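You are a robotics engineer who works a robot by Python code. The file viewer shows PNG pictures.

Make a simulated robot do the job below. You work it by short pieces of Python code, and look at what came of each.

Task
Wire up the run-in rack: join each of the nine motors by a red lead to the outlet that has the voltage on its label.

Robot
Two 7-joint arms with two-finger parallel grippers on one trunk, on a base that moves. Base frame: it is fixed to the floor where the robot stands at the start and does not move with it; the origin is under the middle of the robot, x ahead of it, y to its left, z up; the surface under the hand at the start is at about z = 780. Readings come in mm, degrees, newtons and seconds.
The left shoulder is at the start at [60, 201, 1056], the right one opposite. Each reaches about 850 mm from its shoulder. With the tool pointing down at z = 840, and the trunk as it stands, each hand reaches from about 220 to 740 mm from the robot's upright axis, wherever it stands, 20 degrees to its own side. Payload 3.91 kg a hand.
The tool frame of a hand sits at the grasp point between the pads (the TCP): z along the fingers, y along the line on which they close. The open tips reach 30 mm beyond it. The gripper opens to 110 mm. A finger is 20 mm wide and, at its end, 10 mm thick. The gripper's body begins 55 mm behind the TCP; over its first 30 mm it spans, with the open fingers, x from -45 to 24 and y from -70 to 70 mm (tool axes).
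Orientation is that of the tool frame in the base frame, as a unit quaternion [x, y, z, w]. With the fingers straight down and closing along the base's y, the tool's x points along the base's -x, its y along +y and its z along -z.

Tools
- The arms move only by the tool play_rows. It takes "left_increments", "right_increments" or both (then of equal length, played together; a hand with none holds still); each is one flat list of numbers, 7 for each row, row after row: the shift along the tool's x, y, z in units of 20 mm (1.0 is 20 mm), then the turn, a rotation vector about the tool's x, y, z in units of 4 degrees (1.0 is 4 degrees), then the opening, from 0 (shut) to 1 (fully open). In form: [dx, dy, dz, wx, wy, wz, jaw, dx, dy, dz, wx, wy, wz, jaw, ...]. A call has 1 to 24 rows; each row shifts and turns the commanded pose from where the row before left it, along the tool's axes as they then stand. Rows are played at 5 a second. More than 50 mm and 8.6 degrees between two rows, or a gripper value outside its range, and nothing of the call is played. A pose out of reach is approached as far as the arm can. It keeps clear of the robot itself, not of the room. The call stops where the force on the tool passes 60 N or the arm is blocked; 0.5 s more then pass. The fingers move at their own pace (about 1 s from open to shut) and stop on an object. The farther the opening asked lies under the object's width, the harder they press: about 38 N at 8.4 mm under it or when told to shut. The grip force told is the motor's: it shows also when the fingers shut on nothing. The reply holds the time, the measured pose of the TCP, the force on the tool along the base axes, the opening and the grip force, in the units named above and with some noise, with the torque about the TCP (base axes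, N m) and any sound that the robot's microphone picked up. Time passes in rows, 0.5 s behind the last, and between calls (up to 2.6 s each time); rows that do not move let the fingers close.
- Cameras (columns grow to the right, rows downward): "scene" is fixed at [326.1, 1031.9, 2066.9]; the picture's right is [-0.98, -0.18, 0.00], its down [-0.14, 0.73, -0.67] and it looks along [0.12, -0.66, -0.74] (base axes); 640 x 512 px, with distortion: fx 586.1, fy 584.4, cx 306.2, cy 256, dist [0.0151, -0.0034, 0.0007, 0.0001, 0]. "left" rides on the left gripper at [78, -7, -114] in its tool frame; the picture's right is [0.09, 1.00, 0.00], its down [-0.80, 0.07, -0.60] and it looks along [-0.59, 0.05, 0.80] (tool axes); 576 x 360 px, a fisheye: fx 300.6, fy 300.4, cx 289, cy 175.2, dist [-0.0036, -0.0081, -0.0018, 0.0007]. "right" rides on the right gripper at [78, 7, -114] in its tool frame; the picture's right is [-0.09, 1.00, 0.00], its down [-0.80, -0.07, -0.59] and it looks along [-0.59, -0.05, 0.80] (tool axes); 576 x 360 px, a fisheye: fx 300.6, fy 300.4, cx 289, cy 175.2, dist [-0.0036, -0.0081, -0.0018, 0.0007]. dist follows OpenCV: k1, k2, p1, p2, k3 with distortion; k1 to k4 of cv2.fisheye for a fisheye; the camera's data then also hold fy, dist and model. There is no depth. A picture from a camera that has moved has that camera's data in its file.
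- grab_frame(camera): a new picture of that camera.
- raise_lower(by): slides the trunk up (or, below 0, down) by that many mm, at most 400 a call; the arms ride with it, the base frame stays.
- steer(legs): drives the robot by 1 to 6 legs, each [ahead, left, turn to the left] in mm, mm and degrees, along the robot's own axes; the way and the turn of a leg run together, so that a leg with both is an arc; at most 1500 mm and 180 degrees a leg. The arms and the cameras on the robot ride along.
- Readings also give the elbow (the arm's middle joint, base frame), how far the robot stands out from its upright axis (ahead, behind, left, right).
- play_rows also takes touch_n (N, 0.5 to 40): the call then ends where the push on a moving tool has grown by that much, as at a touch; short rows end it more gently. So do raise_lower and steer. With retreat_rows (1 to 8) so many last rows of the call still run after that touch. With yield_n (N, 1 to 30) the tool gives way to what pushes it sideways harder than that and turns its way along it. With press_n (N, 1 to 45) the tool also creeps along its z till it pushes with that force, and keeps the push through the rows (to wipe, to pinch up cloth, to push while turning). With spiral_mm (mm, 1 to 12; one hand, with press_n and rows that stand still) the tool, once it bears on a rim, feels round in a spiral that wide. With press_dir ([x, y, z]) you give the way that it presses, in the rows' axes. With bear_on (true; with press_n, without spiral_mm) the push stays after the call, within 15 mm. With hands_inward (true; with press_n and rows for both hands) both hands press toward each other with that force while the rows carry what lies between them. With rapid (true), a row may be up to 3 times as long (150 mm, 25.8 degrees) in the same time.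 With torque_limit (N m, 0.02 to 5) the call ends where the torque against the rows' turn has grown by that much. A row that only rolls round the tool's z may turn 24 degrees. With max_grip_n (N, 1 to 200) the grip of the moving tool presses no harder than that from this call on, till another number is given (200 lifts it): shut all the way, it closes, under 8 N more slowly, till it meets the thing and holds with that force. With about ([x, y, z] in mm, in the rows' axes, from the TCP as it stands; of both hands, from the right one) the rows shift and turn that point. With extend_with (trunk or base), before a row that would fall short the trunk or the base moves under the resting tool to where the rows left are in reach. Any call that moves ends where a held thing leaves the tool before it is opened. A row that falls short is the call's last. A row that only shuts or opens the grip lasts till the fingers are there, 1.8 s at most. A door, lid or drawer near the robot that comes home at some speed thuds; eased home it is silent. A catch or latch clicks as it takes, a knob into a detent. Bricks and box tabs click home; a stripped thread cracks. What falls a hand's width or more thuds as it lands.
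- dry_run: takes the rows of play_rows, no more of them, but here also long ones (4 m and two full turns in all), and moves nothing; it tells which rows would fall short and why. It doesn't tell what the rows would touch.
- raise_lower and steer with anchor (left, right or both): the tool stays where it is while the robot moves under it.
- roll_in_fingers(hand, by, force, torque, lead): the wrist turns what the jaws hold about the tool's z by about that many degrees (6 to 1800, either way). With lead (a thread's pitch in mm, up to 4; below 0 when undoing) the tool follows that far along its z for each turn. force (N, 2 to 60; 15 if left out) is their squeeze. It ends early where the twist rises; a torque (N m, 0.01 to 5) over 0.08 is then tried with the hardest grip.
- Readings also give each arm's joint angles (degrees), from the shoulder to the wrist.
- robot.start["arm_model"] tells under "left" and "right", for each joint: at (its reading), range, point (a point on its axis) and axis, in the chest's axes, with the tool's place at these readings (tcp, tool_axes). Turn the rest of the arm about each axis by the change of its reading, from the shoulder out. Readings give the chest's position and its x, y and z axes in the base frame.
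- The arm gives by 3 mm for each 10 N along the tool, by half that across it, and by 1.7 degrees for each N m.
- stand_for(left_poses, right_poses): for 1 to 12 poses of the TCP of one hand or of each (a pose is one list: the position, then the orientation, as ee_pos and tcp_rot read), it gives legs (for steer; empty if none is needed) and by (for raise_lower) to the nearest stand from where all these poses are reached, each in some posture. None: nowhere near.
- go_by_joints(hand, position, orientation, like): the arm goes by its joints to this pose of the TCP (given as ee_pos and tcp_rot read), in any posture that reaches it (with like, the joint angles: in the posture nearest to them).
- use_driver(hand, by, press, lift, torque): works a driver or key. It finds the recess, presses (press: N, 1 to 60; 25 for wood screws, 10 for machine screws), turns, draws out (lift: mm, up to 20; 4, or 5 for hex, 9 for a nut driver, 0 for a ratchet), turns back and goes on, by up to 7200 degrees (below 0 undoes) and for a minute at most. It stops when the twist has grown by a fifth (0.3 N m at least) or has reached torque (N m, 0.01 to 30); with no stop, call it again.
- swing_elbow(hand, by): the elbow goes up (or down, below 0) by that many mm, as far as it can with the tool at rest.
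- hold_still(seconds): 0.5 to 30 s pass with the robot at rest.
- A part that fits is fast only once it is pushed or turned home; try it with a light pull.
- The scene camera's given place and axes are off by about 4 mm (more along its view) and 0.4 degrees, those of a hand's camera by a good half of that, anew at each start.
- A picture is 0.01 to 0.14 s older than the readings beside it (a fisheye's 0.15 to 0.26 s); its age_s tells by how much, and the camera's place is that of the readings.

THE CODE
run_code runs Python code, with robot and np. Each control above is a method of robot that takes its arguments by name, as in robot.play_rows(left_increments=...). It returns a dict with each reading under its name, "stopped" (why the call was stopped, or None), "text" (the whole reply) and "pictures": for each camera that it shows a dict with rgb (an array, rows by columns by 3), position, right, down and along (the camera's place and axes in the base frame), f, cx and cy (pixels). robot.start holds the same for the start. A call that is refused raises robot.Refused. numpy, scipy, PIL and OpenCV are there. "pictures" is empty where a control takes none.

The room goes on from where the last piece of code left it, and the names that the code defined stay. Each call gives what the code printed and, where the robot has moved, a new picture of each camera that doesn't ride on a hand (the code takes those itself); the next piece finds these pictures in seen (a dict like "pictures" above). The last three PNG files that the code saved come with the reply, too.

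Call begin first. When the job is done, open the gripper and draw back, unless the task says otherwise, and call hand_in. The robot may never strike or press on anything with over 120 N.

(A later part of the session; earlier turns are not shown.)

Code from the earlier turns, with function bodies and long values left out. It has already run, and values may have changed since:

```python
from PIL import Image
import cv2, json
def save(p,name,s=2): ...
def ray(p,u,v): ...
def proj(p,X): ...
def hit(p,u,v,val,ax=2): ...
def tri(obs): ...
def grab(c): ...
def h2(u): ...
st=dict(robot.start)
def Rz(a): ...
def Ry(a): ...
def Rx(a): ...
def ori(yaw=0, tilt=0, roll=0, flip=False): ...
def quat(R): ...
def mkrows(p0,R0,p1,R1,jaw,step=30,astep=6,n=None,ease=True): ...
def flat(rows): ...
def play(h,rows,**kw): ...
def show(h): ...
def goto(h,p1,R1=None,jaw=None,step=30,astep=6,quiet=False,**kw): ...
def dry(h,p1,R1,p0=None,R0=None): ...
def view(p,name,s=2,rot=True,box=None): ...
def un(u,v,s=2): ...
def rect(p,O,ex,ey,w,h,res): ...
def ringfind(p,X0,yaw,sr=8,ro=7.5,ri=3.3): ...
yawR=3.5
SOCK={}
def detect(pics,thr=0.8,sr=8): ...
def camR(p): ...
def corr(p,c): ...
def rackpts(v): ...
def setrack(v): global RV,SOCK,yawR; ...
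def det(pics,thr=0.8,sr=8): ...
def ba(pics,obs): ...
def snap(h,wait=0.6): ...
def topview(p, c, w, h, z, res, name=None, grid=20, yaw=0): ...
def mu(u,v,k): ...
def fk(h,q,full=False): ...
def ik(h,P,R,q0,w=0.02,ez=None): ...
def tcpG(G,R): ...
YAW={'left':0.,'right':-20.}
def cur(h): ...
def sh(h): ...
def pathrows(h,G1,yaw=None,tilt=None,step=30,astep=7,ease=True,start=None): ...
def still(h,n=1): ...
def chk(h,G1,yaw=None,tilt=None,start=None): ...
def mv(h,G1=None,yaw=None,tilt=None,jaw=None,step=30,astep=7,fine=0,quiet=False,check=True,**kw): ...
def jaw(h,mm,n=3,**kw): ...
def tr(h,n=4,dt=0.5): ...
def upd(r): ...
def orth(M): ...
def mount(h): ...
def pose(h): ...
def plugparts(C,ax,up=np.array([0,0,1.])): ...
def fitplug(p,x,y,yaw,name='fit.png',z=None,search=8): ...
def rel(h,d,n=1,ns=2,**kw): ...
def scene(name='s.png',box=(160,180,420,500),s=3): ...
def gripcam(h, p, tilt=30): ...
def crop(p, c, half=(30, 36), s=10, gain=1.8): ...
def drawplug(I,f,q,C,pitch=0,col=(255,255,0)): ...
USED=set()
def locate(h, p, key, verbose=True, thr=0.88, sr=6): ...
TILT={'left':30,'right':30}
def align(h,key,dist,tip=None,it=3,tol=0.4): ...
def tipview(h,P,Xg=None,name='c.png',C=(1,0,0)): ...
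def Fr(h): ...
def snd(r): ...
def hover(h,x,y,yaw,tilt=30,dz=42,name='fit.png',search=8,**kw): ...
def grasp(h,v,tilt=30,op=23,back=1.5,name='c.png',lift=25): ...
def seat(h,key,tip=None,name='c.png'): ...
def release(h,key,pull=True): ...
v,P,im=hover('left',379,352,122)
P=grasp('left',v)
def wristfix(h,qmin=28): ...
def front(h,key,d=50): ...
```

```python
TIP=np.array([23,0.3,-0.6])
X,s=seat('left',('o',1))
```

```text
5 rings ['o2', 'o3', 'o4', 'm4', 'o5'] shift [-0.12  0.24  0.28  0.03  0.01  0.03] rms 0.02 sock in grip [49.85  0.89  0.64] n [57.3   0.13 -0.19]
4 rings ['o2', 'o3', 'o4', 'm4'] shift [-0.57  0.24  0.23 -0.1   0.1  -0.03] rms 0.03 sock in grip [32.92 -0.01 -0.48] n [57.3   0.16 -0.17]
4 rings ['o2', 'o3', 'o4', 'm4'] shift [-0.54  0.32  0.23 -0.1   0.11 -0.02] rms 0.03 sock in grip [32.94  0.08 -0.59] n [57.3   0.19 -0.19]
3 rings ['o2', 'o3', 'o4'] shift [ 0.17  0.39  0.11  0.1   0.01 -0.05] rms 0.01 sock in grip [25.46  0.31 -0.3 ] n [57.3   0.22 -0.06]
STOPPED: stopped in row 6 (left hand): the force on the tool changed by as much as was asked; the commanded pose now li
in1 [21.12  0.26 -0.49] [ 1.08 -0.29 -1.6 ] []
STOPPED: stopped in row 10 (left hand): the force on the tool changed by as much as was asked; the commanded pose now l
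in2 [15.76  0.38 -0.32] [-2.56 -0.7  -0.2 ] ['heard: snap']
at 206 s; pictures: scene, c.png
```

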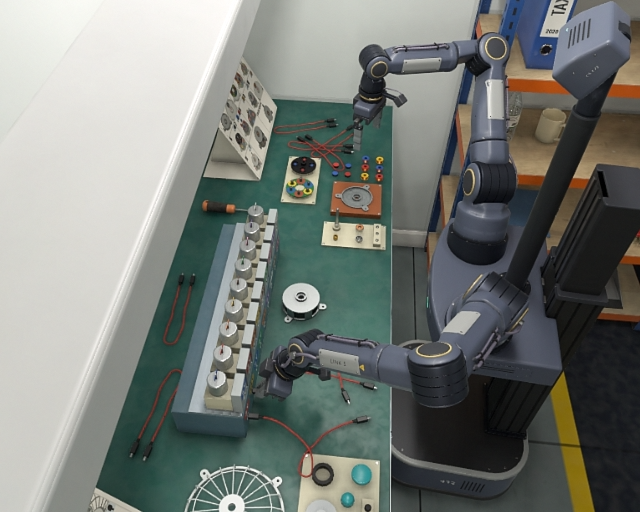

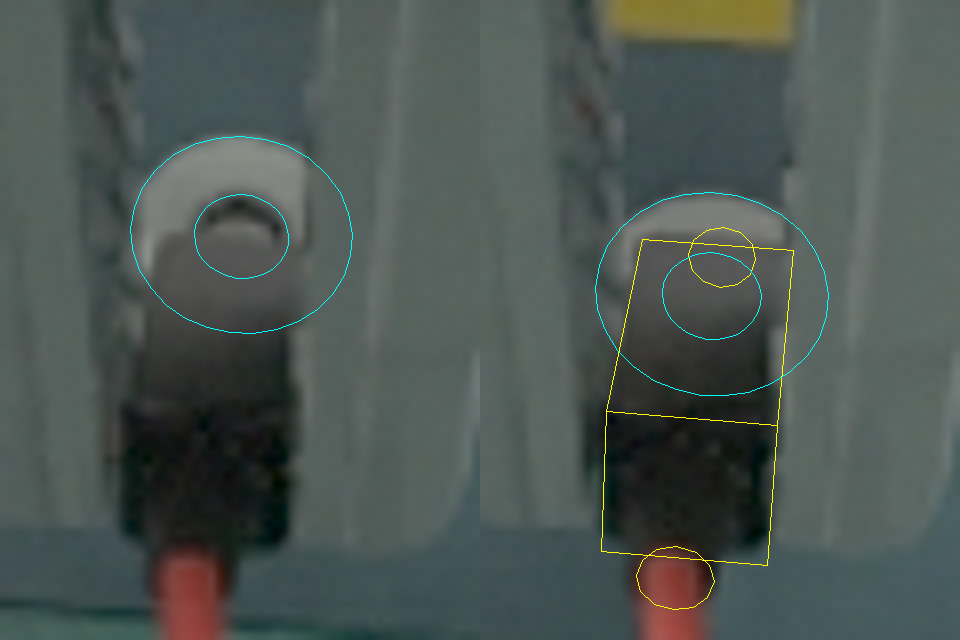

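```python
release('left',('o',1))
def overview(h,G,yaw=0,tilt=-12,c=None,w=480,hh=340,name='t1.png',res=0.45):
    mv(h,G,yaw,tilt,jaw=110)
    P=snap(h); topview(P,c if c is not None else [G[0]+10,G[1]],w,hh,785,res,name,40); return P
mv('left',[480,350,930],0,15,quiet=True)
P=overview('left',[400,280,1040],c=[410,280])
```

```text
pull [16.23  0.25 -0.59] [-0.39  0.13 -1.7 ]
[] []
left G [ 399.1   279.18 1040.77] yaw -0.0 tilt -11.9 F [0.1, -1.8, 0.2] op 109.8 gf 0.0 q [ 48  28  67  92 -40  96  26] elb [ 167  413 1295]
at 215 s; pictures: scene, t1.png
```

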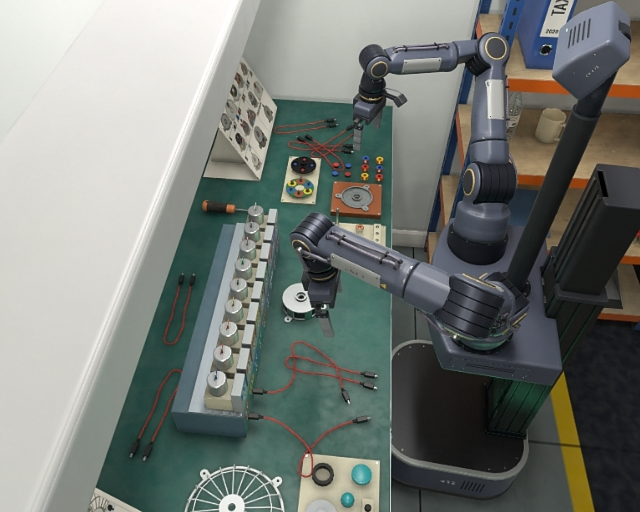

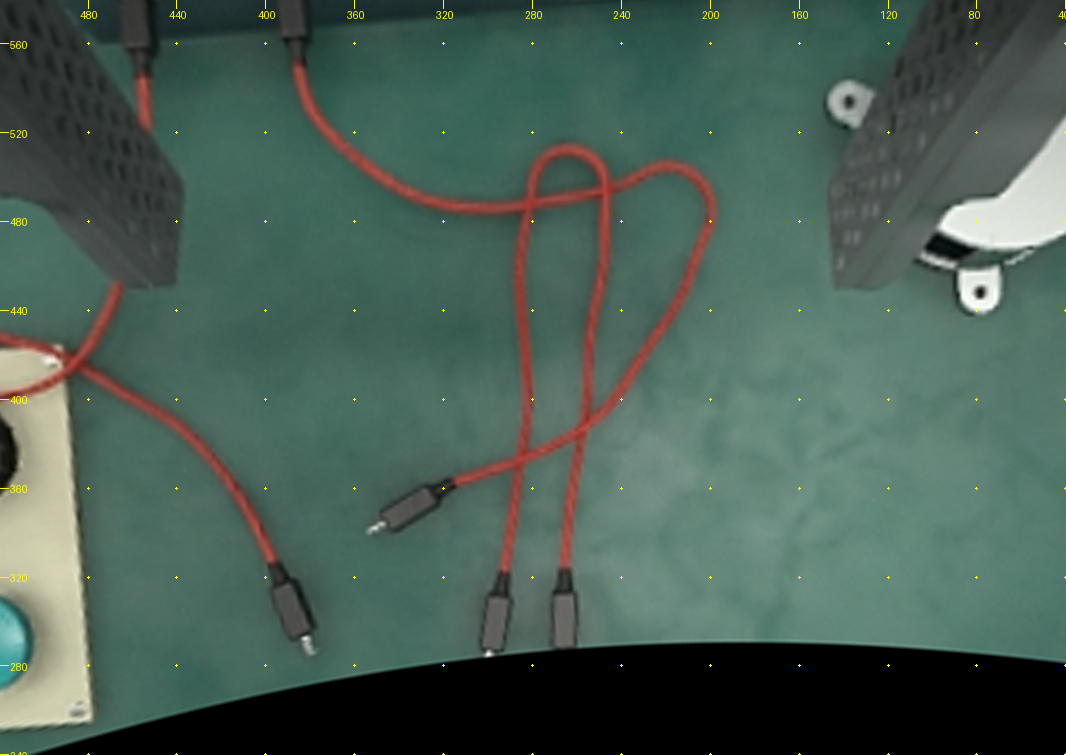

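```python
mv('left',[370,320,920],120,25,jaw=40)
v,P,im=hover('left',351,335,120)
P=grasp('left',v,name=None,lift=40)
def putdown(h,x,y,yaw,z0=830):
    mv(h,[x,y,z0],yaw,TILT[h],step=15,astep=5)
    r=rel(h,[0,0,-(z0-795)],n=6,ns=0,touch_n=4)
    if not r['stopped']: r=rel(h,[0,0,-13.5],n=9,ns=0,touch_n=3)
    sh(h); rel(h,[0,0,0.7],ns=0); jaw(h,24); rel(h,[0,0,50],n=4,ns=0)
print(chk('left',[365,205,830],115,30))
```

```text
left G [369.77 321.14 920.22] yaw 120.0 tilt 24.8 F [0.1, 0.1, -0.5] op 39.9 gf 0.0 q [ 32  29  40 111 -58  80 158] elb [ 202  385 1302]
left G [348.76 336.8  826.6 ] yaw 120.3 tilt 30.0 F [0.2, 0.4, -0.6] op 39.9 gf 0.1 q [ 32  42  32 115 -71  75 170] elb [ 249  397 1248]
plug [354.15 332.22 121.16] score 375
STOPPED: stopped in row 8 (left hand): the force on the tool changed by as much as was asked; the commanded pose now li
touch z 784.1 opening 10.7
every row is in reach
at 232 s; pictures: scene, fit.png
```

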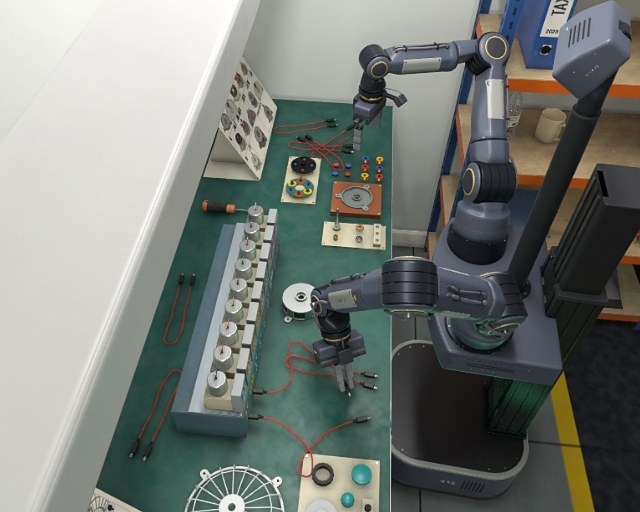

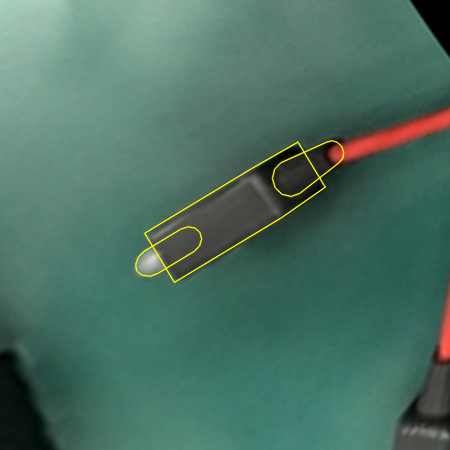

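```python
putdown('left',350,205,115)
mv('left',[350,250,950],0,15,jaw=40,quiet=True)
mv('left',[310,265,900],-175,25,quiet=True)
v,P,im=hover('left',300,265,-179)
view(P,'l.png')
```

```text
left G [349.96 202.47 829.88] yaw 115.1 tilt 30.2 F [-1.0, -0.3, 0.4] op 10.7 gf 38.0 q [-13  46   3 114 -49  63 173] elb [ 294  231 1296]
STOPPED: stopped in row 9 (left hand): the force on the tool changed by as much as was asked; the commanded pose now li
left G [350.28 202.   785.12] yaw 115.0 tilt 30.0 F [1.0, 0.0, 2.1] op 10.7 gf 37.6 q [-26  54 -16 113 -38  48 166] elb [ 305  154 1281]
left G [292.65 264.74 827.86] yaw -179.0 tilt 30.1 F [-0.3, 0.5, -0.2] op 39.6 gf 0.0 q [   6   37   -7  114  -22   59 -170] elb [ 260  314 1303]
plug [ 301.98  265.26 -181.08] score 390
at 255 s; pictures: scene, fit.png, l.png
```

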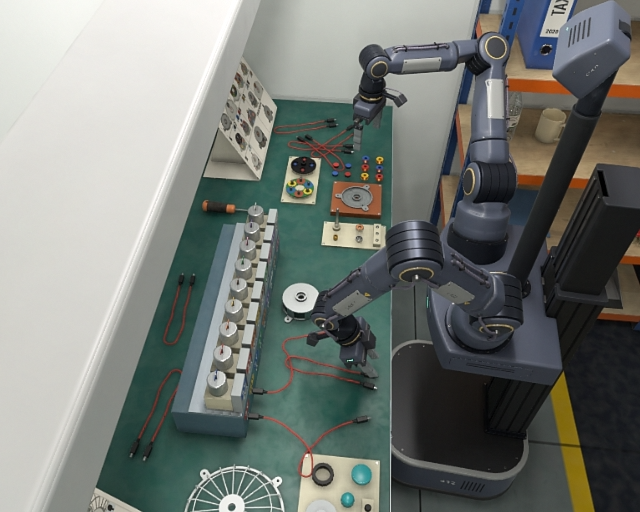

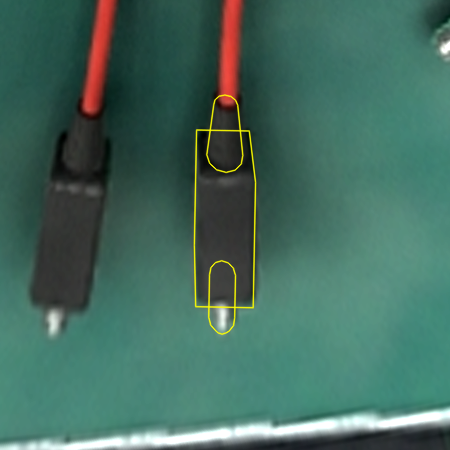

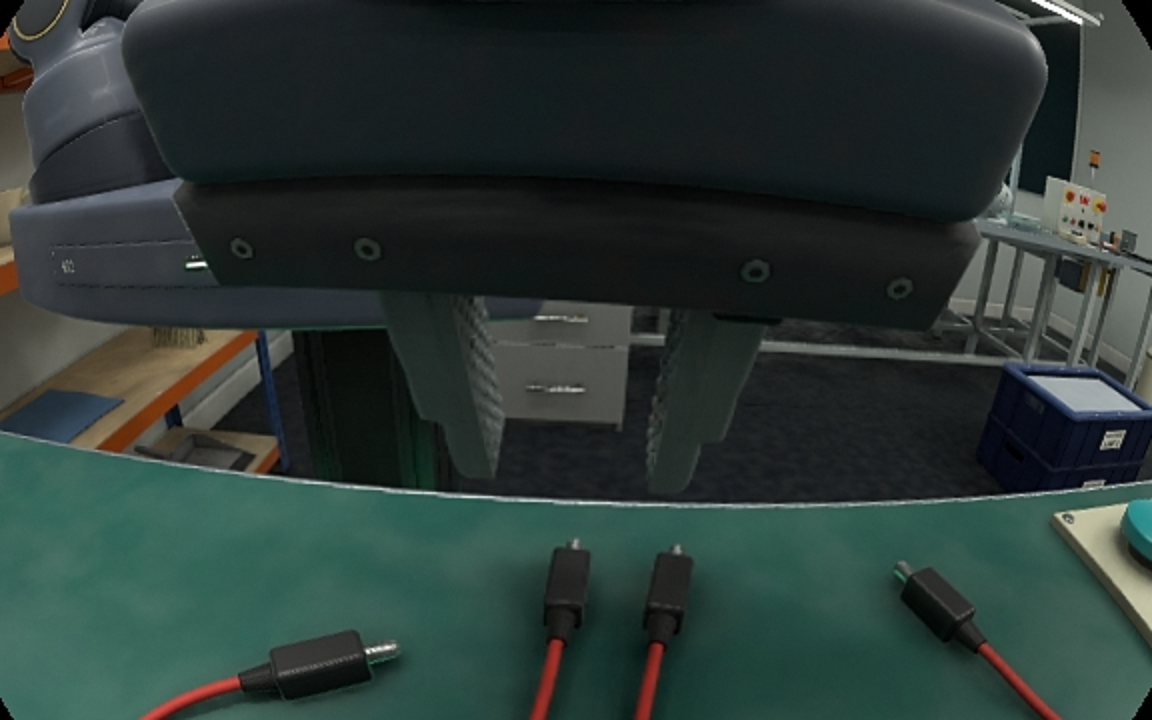

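```python
t=chk('left',[v[0]+1.5,v[1],786],v[2],30); print(t)
assert 'every' in t
P=grasp('left',v,back=1.0)
mv('left',[380,270,930],-130,30,step=20,astep=5)
mv('left',[440,290,950],-60,30,step=20,astep=5)
mv('left',[495,305,890],yawR,30,step=15,astep=5)
front('left',('o',2))
view(snap('left'),'l.png'); scene('s1.png');
```

```text
every row is in reach
STOPPED: stopped in row 7 (left hand): the force on the tool changed by as much as was asked; the commanded pose now li
touch z 784.6 opening 10.8
left G [379.52 271.46 930.72] yaw -130.0 tilt 30.0 F [0.7, 0.1, -1.2] op 10.8 gf 37.4 q [  20   27    3   97   -3   76 -142] elb [ 206  352 1319]
left G [440.54 289.06 949.3 ] yaw -60.1 tilt 30.1 F [-0.8, -0.6, -0.5] op 10.8 gf 38.0 q [ 21  15  -4 108  18  48 -98] elb [ 144  346 1350]
left G [494.58 304.52 890.73] yaw 4.4 tilt 29.9 F [0.2, -0.1, -0.3] op 10.8 gf 37.9 q [-15  26 -34 118  22   5 -34] elb [ 203  270 1353]
left G [524.98 309.74 817.85] yaw 4.9 tilt 30.0 F [-0.3, -0.3, 0.2] op 10.8 gf 38.7 q [  52   47   47  112   72  -38 -110] elb [ 215  463 1204]
at 280 s; pictures: scene, c.png, l.png, s1.png
```

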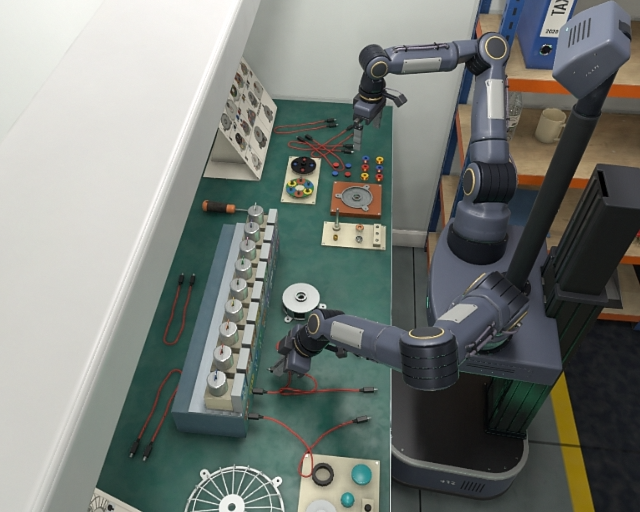

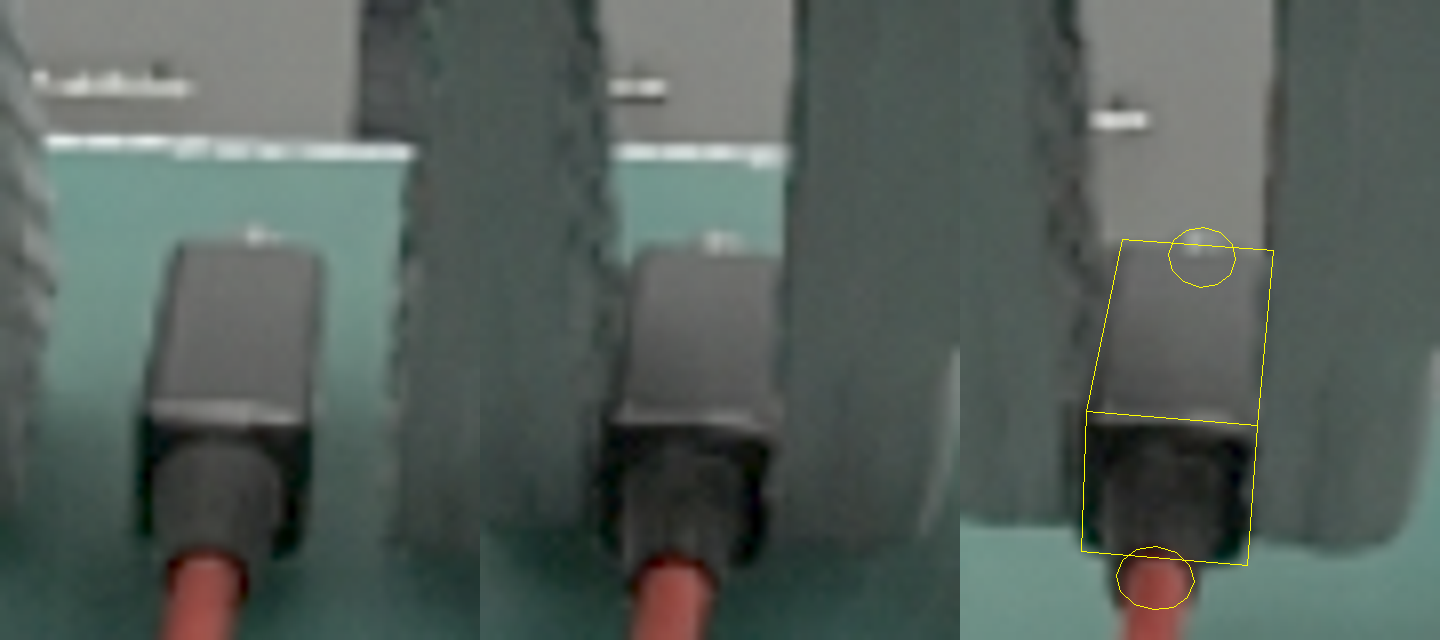

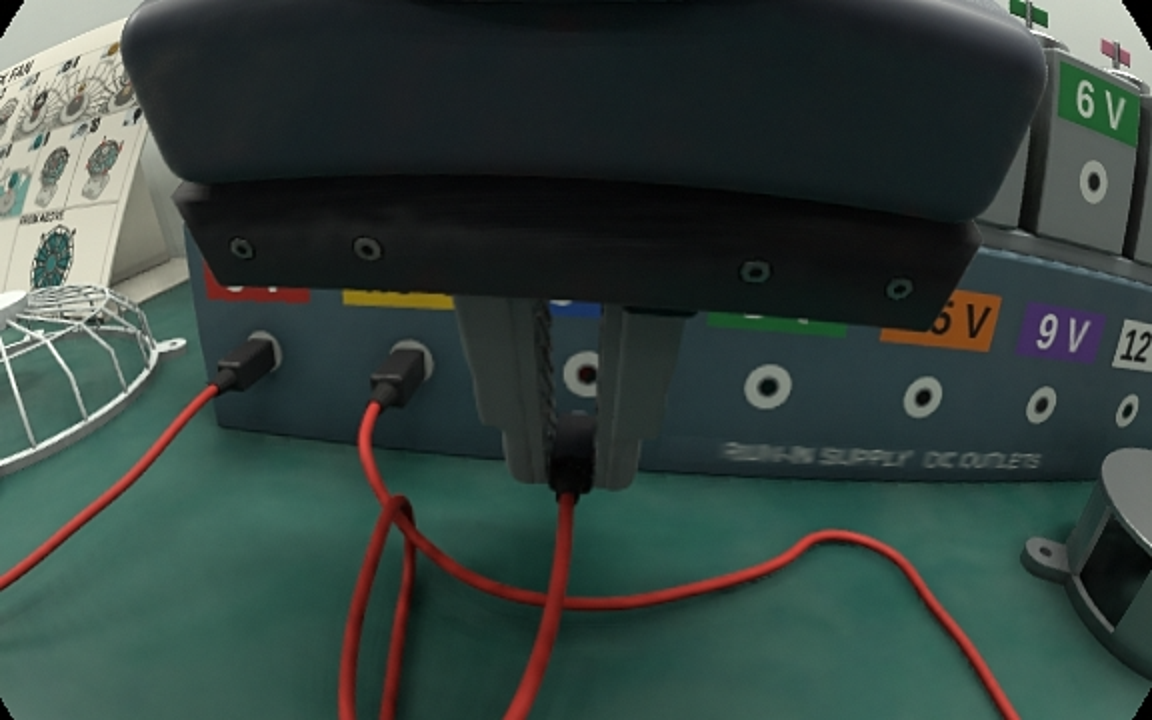

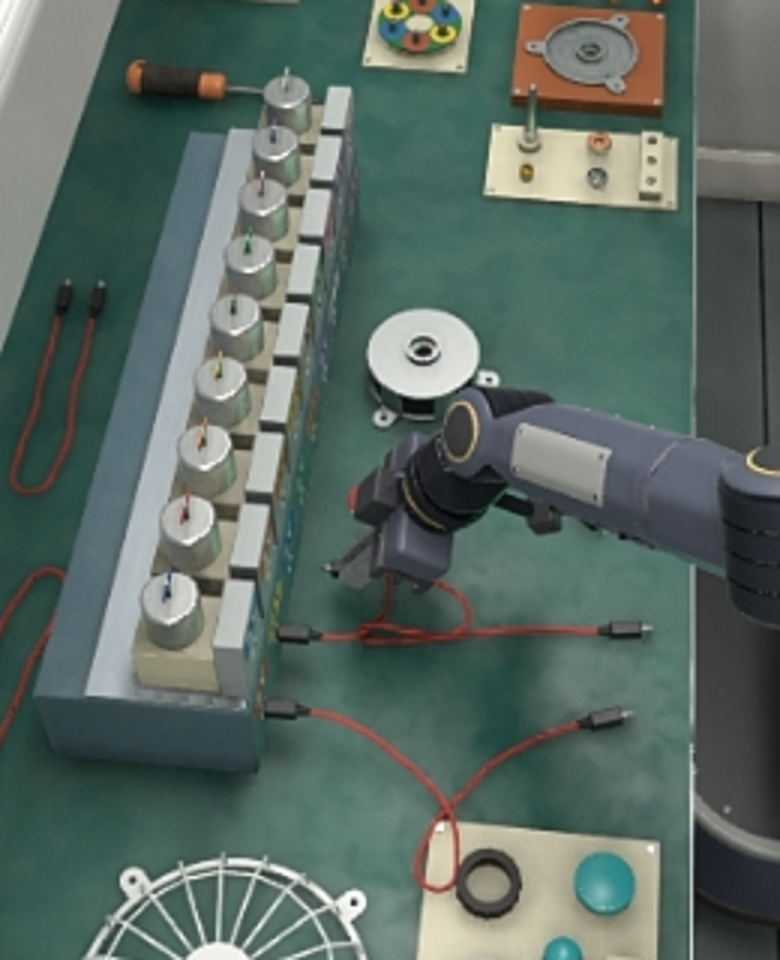

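```python
X,s=seat('left',('o',2))
if any('snap' in x for x in s):
    release('left',('o',2))
    mv('left',[470,300,950],0,15,quiet=True)
```

```text
5 rings ['o3', 'o4', 'o5', 'm5', 'o6'] shift [-0.64 -1.46  0.45 -0.02  0.05  0.03] rms 0.03 sock in grip [49.18 -0.75  1.75] n [57.3  -0.36 -0.06]
4 rings ['o3', 'o4', 'o5', 'm5'] shift [ 0.35  0.06  0.71 -0.02  0.16  0.  ] rms 0.04 sock in grip [34.37  0.23 -0.45] n [57.3  -0.36  0.01]
4 rings ['o3', 'o4', 'o5', 'm5'] shift [ 0.42  0.08  0.71 -0.03  0.16  0.  ] rms 0.04 sock in grip [34.34  0.23 -0.45] n [57.3  -0.37  0.01]
3 rings ['o3', 'o4', 'o5'] shift [-0.24  0.19 -0.63  0.05  0.   -0.03] rms 0.00 sock in grip [25.34 -0.4  -0.72] n [57.3  -0.33  0.21]
3 rings ['o3', 'o4', 'o5'] shift [-0.29  0.24 -0.52  0.05  0.   -0.02] rms 0.01 sock in grip [25.4  -0.17 -0.93] n [57.3  -0.32  0.2 ]
4 rings ['o3', 'o4', 'o5', 'm5'] shift [-0.28 -1.03 -0.09  0.03  0.13 -0.07] rms 0.03 sock in grip [26.71  1.3  -0.32] n [57.3  -0.29 -0.  ]
STOPPED: stopped in row 6 (left hand): the force on the tool changed by as much as was asked; the commanded pose now li
in1 [21.62  0.53 -1.  ] [-0.4   1.24  2.  ] []
STOPPED: stopped in row 10 (left hand): the force on the tool changed by as much as was asked; the commanded pose now l
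in2 [15.28  0.48 -1.21] [-2.03  3.47  1.2 ] ['heard: snap']
pull [15.27  0.5  -1.2 ] [-0.24  3.23  1.9 ]
[] []
at 298 s; pictures: scene, c.png
```

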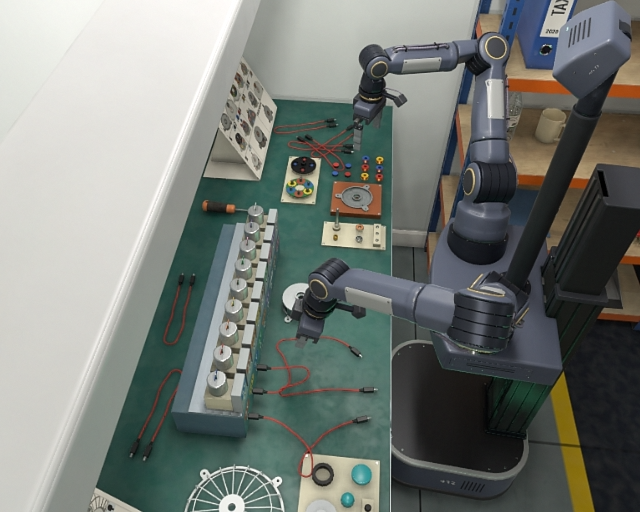

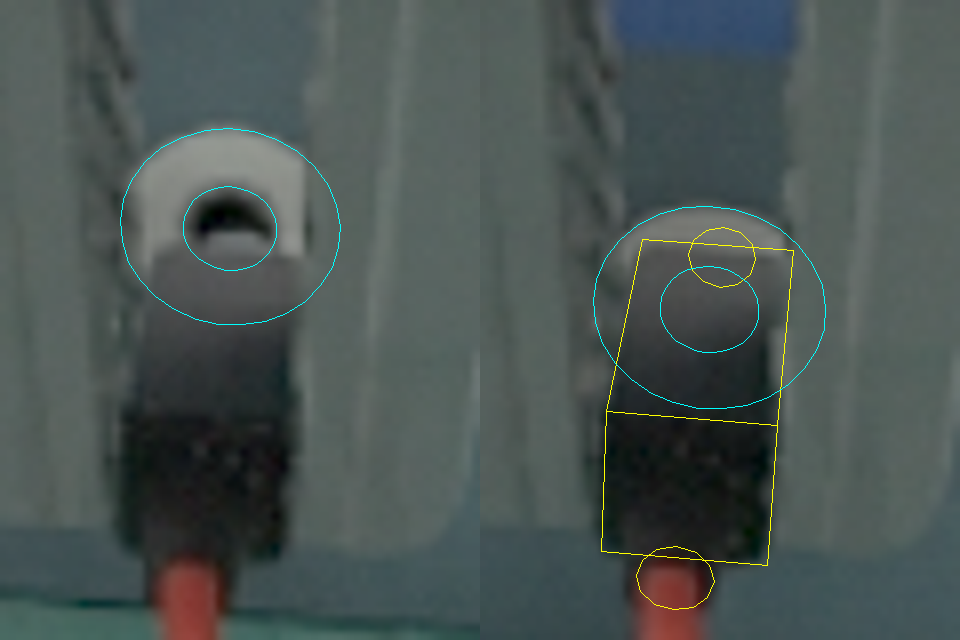

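```python
def posture(h,G,yaw,tilt,ez=1230,q7=None):
    R=ori(yaw,tilt); P=tcpG(G,R); best=None
    sg=1 if h=='left' else -1
    for a in ([q7] if q7 is not None else [40,-100,140]):
        q,e=ik(h,P,R,[55,45,70,100,-60,70,a],ez=ez+st['chest position'][2]-1056)
        if e<1.5: best=q;break
    assert best is not None
    upd(robot.go_by_joints(hand=h,position=P.tolist(),orientation=quat(R),like=best.tolist())); YAW[h]=yaw
    upd(robot.hold_still(seconds=0.5)); sh(h)
def release(h,key,pull=True):
    n=Rz(yawR)[:,0]
    upd(robot.hold_still(seconds=0.5)); F=Fr(h)
    d=(F[0]-3.0)/2.2
    r=rel(h,n*d,n=2,ns=3); P=snap(h,0.5); X=locate(h,P,key,False)[0]; F=Fr(h); print('pull',X,F,snd(r))
    rel(h,n*max(F[0],0)/2.2,ns=1)
    r=jaw(h,24); USED.add(key)
    r2=rel(h,Rz(yawR)@[-22,0,45],n=4,ns=1); print(snd(r),snd(r2))
mv('left',[400,320,1050],0,10,quiet=True)
posture('left',[390,340,1040],0,-14)
P=overview('left',[390,340,1040],0,-14,c=[410,340])
```

```text
left G [ 388.75  340.84 1039.91] yaw -0.2 tilt -14.2 F [0.3, 0.8, 0.3] op 23.7 gf 0.1 q [ 61  37  83  89 -50 107  24] elb [ 161  462 1247]
left G [ 391.34  339.67 1039.33] yaw 0.1 tilt -14.0 F [0.0, 0.3, 0.2] op 110.0 gf 0.0 q [ 60  36  81  89 -49 106  23] elb [ 157  454 1251]
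at 307 s; pictures: scene, t1.png
```

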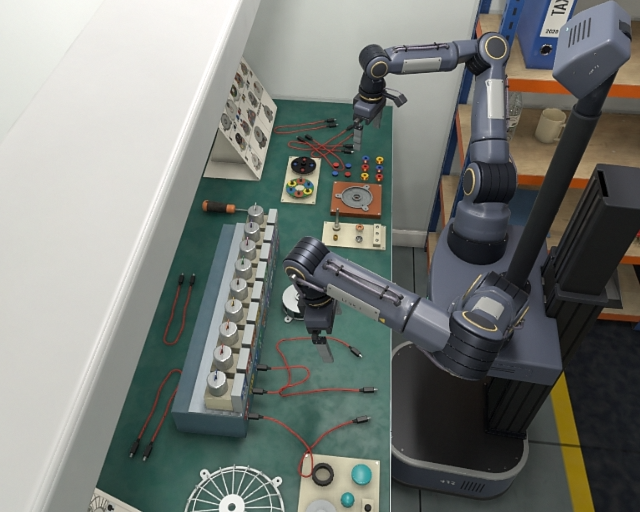

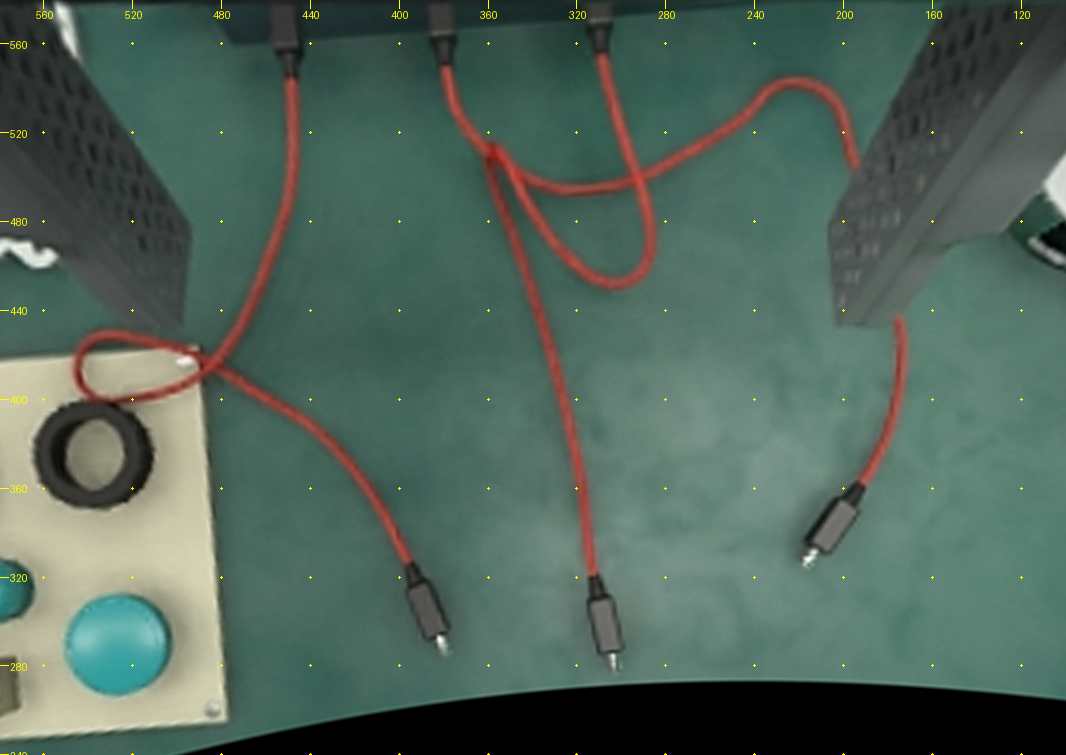

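```python
mv('left',[320,390,920],-160,25,jaw=40,quiet=True)
v,P,im=hover('left',305,388,-160)
t=chk('left',[v[0]+1.5,v[1],786],v[2],30); assert 'every' in t,t
P=grasp('left',v,back=1.0)
mv('left',[340,330,900],-160,30,step=15,astep=5); scene('s1.png')
```

```text
left G [298.44 385.12 829.07] yaw -160.4 tilt 30.1 F [-0.6, -0.3, 0.2] op 40.3 gf 0.1 q [  76   59   70  101  -62   97 -142] elb [ 128  527 1120]
plug [ 306.89  387.28 -157.44] score 379
STOPPED: stopped in row 6 (left hand): the force on the tool changed by as much as was asked; the commanded pose now li
touch z 785.4 opening 10.6
left G [340.73 330.86 898.82] yaw -159.8 tilt 29.7 F [-0.6, -0.3, 0.1] op 10.6 gf 37.8 q [  65   52   72   98  -51  100 -135] elb [ 171  499 1165]
at 327 s; pictures: scene, fit.png, c.png, s1.png
```

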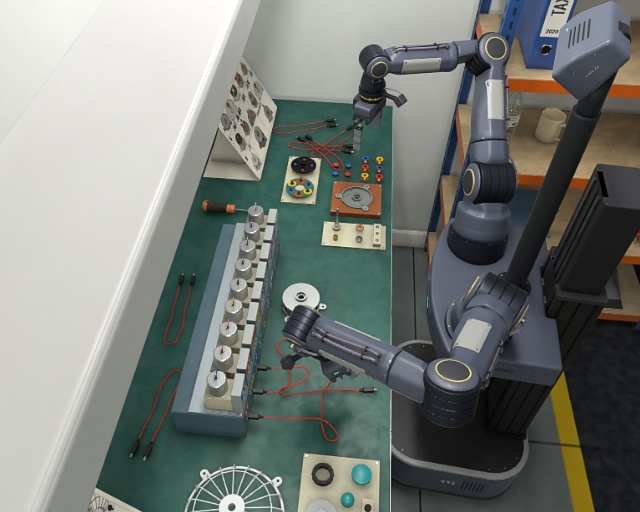

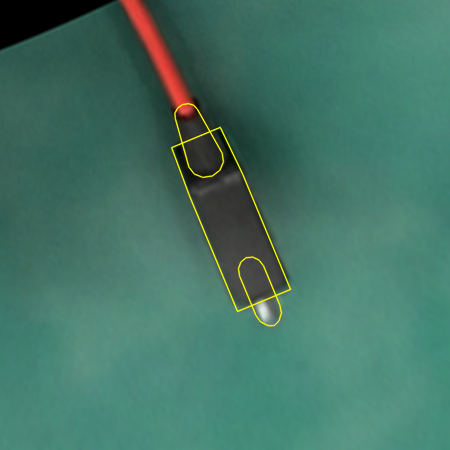

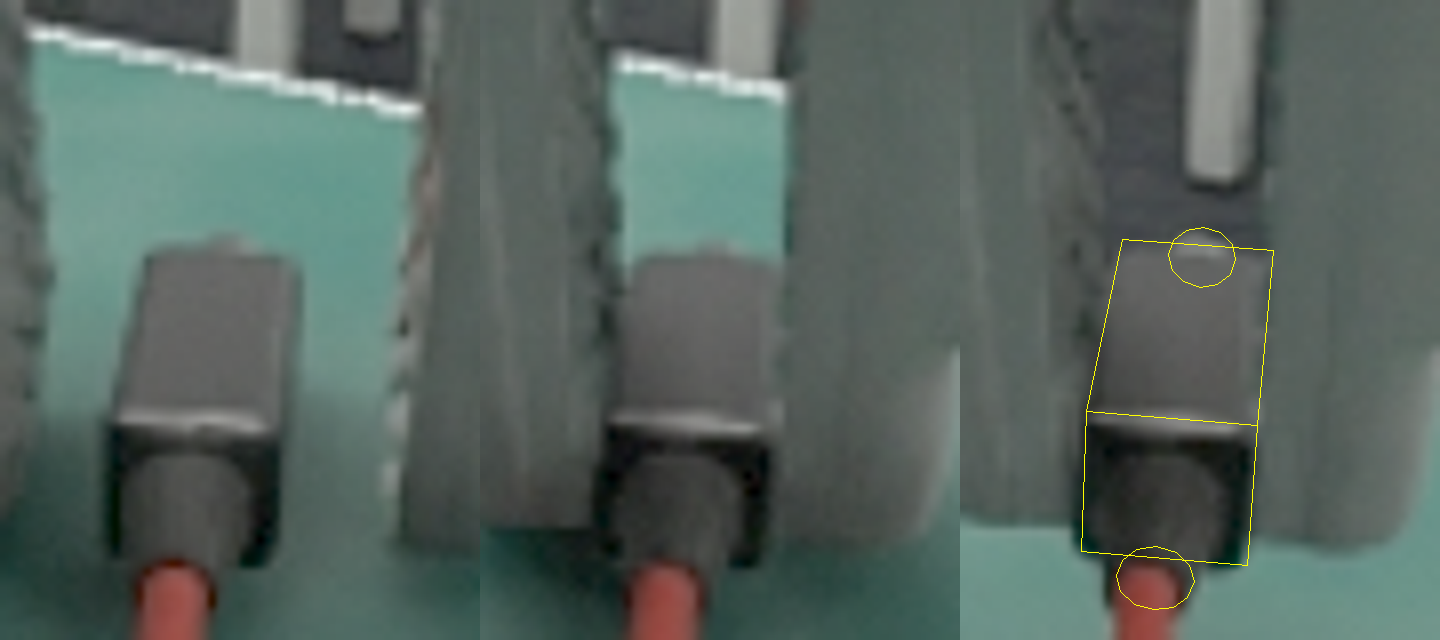

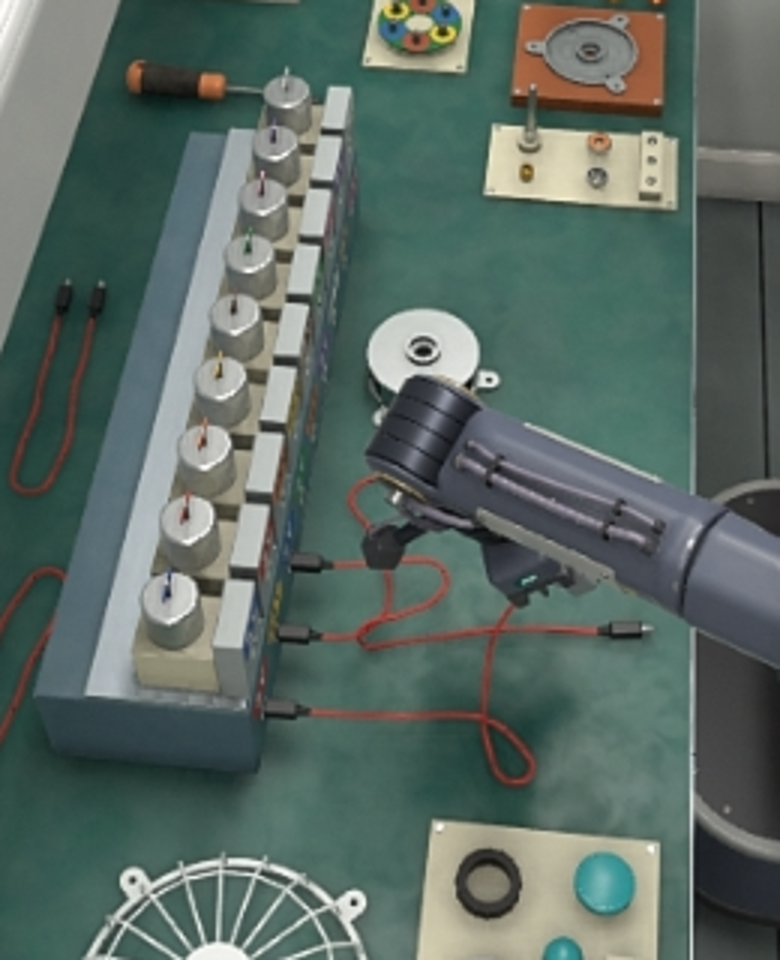

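```python
mv('left',[390,330,940],-100,30,step=15,astep=5)
mv('left',[440,350,940],-40,30,step=15,astep=5)
mv('left',[490,372,925],yawR,30,step=15,astep=5)
front('left',('m',1))
view(snap('left'),'l.png'); scene('s1.png');
```

```text
left G [387.21 329.94 941.31] yaw -100.3 tilt 30.3 F [-0.4, -0.1, 0.1] op 10.6 gf 38.7 q [ 78  42  74  96 -32  79 -97] elb [ 107  497 1213]
left G [442.7  349.78 940.02] yaw -39.8 tilt 30.3 F [0.9, 0.7, -0.8] op 10.6 gf 38.4 q [ 85  26  67 109 -23  40 -53] elb [  72  446 1288]
left G [489.95 371.53 924.79] yaw 4.8 tilt 29.9 F [0.8, 0.8, -0.1] op 10.6 gf 38.6 q [ 42  17  24 113 -47  20  19] elb [ 134  376 1332]
left G [518.14 375.12 914.34] yaw 4.4 tilt 30.2 F [0.1, -0.6, 0.1] op 10.6 gf 38.5 q [ 64  32  56 108 -74  34  36] elb [ 138  452 1266]
at 340 s; pictures: scene, l.png, s1.png
```

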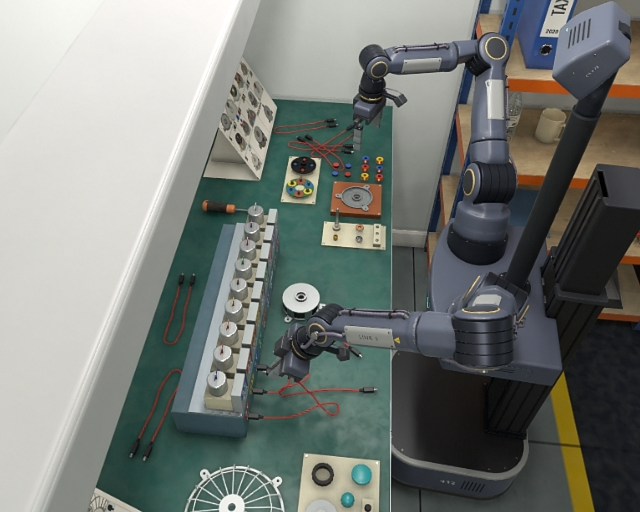

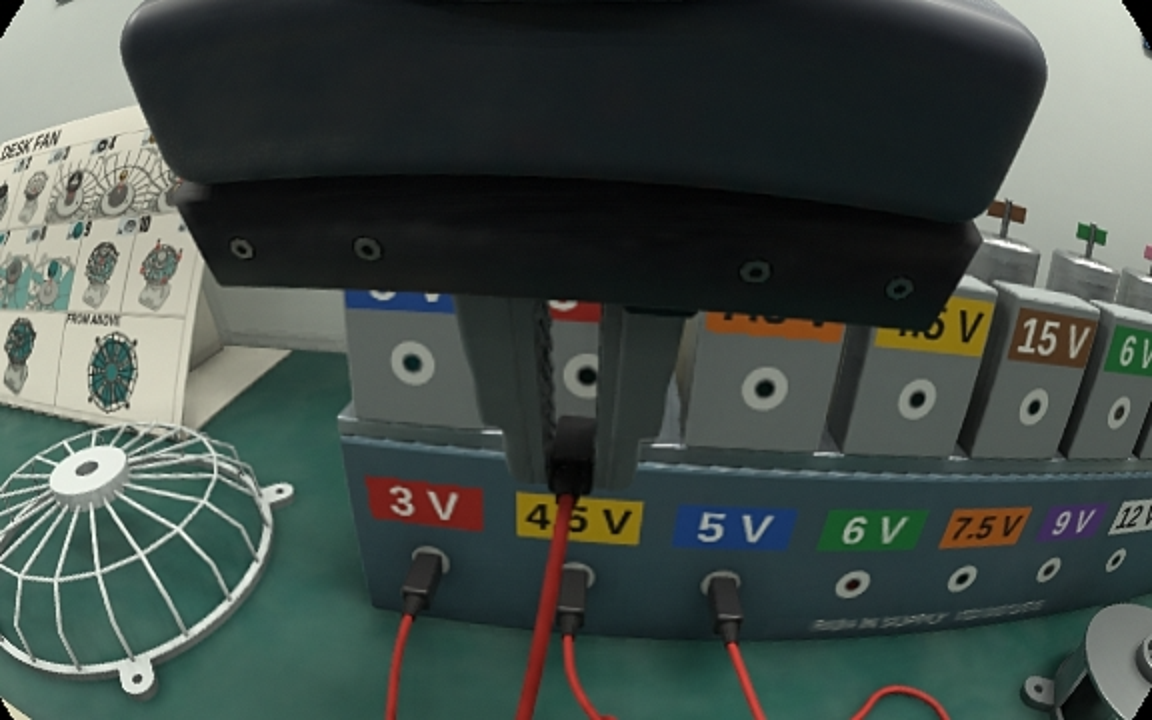

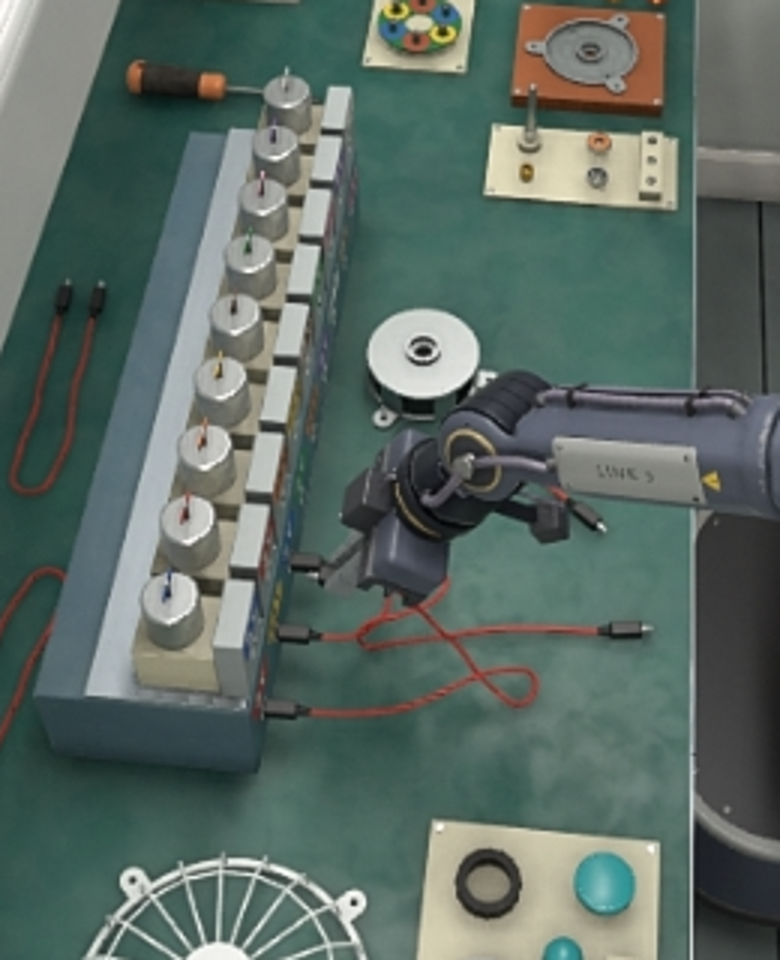

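```python
TIP=np.array([23,0.4,-0.9])
X,s=seat('left',('m',1))
if any('snap' in x for x in s):
    release('left',('m',1))
    mv('left',[470,380,1010],yawR,35,jaw=110,quiet=True)
    view(snap('left'),'l.png')
    ims=[]
    for i in range(3):
        r=upd(robot.hold_still(seconds=0.5)); print(snd(r)); ims.append(cv2.resize(grab('scene')['rgb'][300:410,195:265],None,fx=5,fy=5,interpolation=cv2.INTER_CUBIC))
    Image.fromarray(np.hstack(ims)).save('m.png')
```

```text
7 rings ['m0', 'm2', 'o3', 'm3', 'o4', 'm4', 'm5'] shift [ 0.01 -0.21  0.74 -0.03  0.17  0.05] rms 0.03 sock in grip [51.29 -0.4   0.27] n [57.3   0.26 -0.4 ]
6 rings ['m0', 'm2', 'o3', 'm3', 'o4', 'm4'] shift [-0.5   2.07 -0.36  0.03  0.15 -0.  ] rms 0.02 sock in grip [32.8   0.54 -0.01] n [57.3   0.25 -0.43]
6 rings ['m0', 'm2', 'o3', 'm3', 'o4', 'm4'] shift [ 0.01 -0.13  1.06  0.1   0.08 -0.  ] rms 0.03 sock in grip [32.95 -0.33 -1.25] n [57.3   0.24 -0.44]
6 rings ['m0', 'm2', 'o3', 'm3', 'o4', 'm4'] shift [ 0.02 -0.13  0.98  0.1   0.09  0.01] rms 0.03 sock in grip [32.96 -0.31 -1.2 ] n [57.3   0.25 -0.44]
6 rings ['m0', 'm2', 'o3', 'm3', 'o4', 'm4'] shift [ 0.03  0.77  1.2  -0.01  0.11 -0.01] rms 0.02 sock in grip [25.71  0.39 -0.54] n [57.3   0.26 -0.44]
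STOPPED: stopped in row 7 (left hand): the force on the tool changed by as much as was asked; the commanded pose now li
in1 [18.25  0.34 -1.05] [ 0.4   1.27 -0.2 ] []
STOPPED: stopped in row 9 (left hand): the force on the tool changed by as much as was asked; the commanded pose now li
in2 [13.36  0.34 -1.  ] [-4.19  0.23  0.  ] ['heard: snap']
pull [13.38  0.38 -0.96] [ 2.01  1.24 -1.  ] []
[] []
[]
[]
[]
at 359 s; pictures: scene, c.png, l.png, m.png
```

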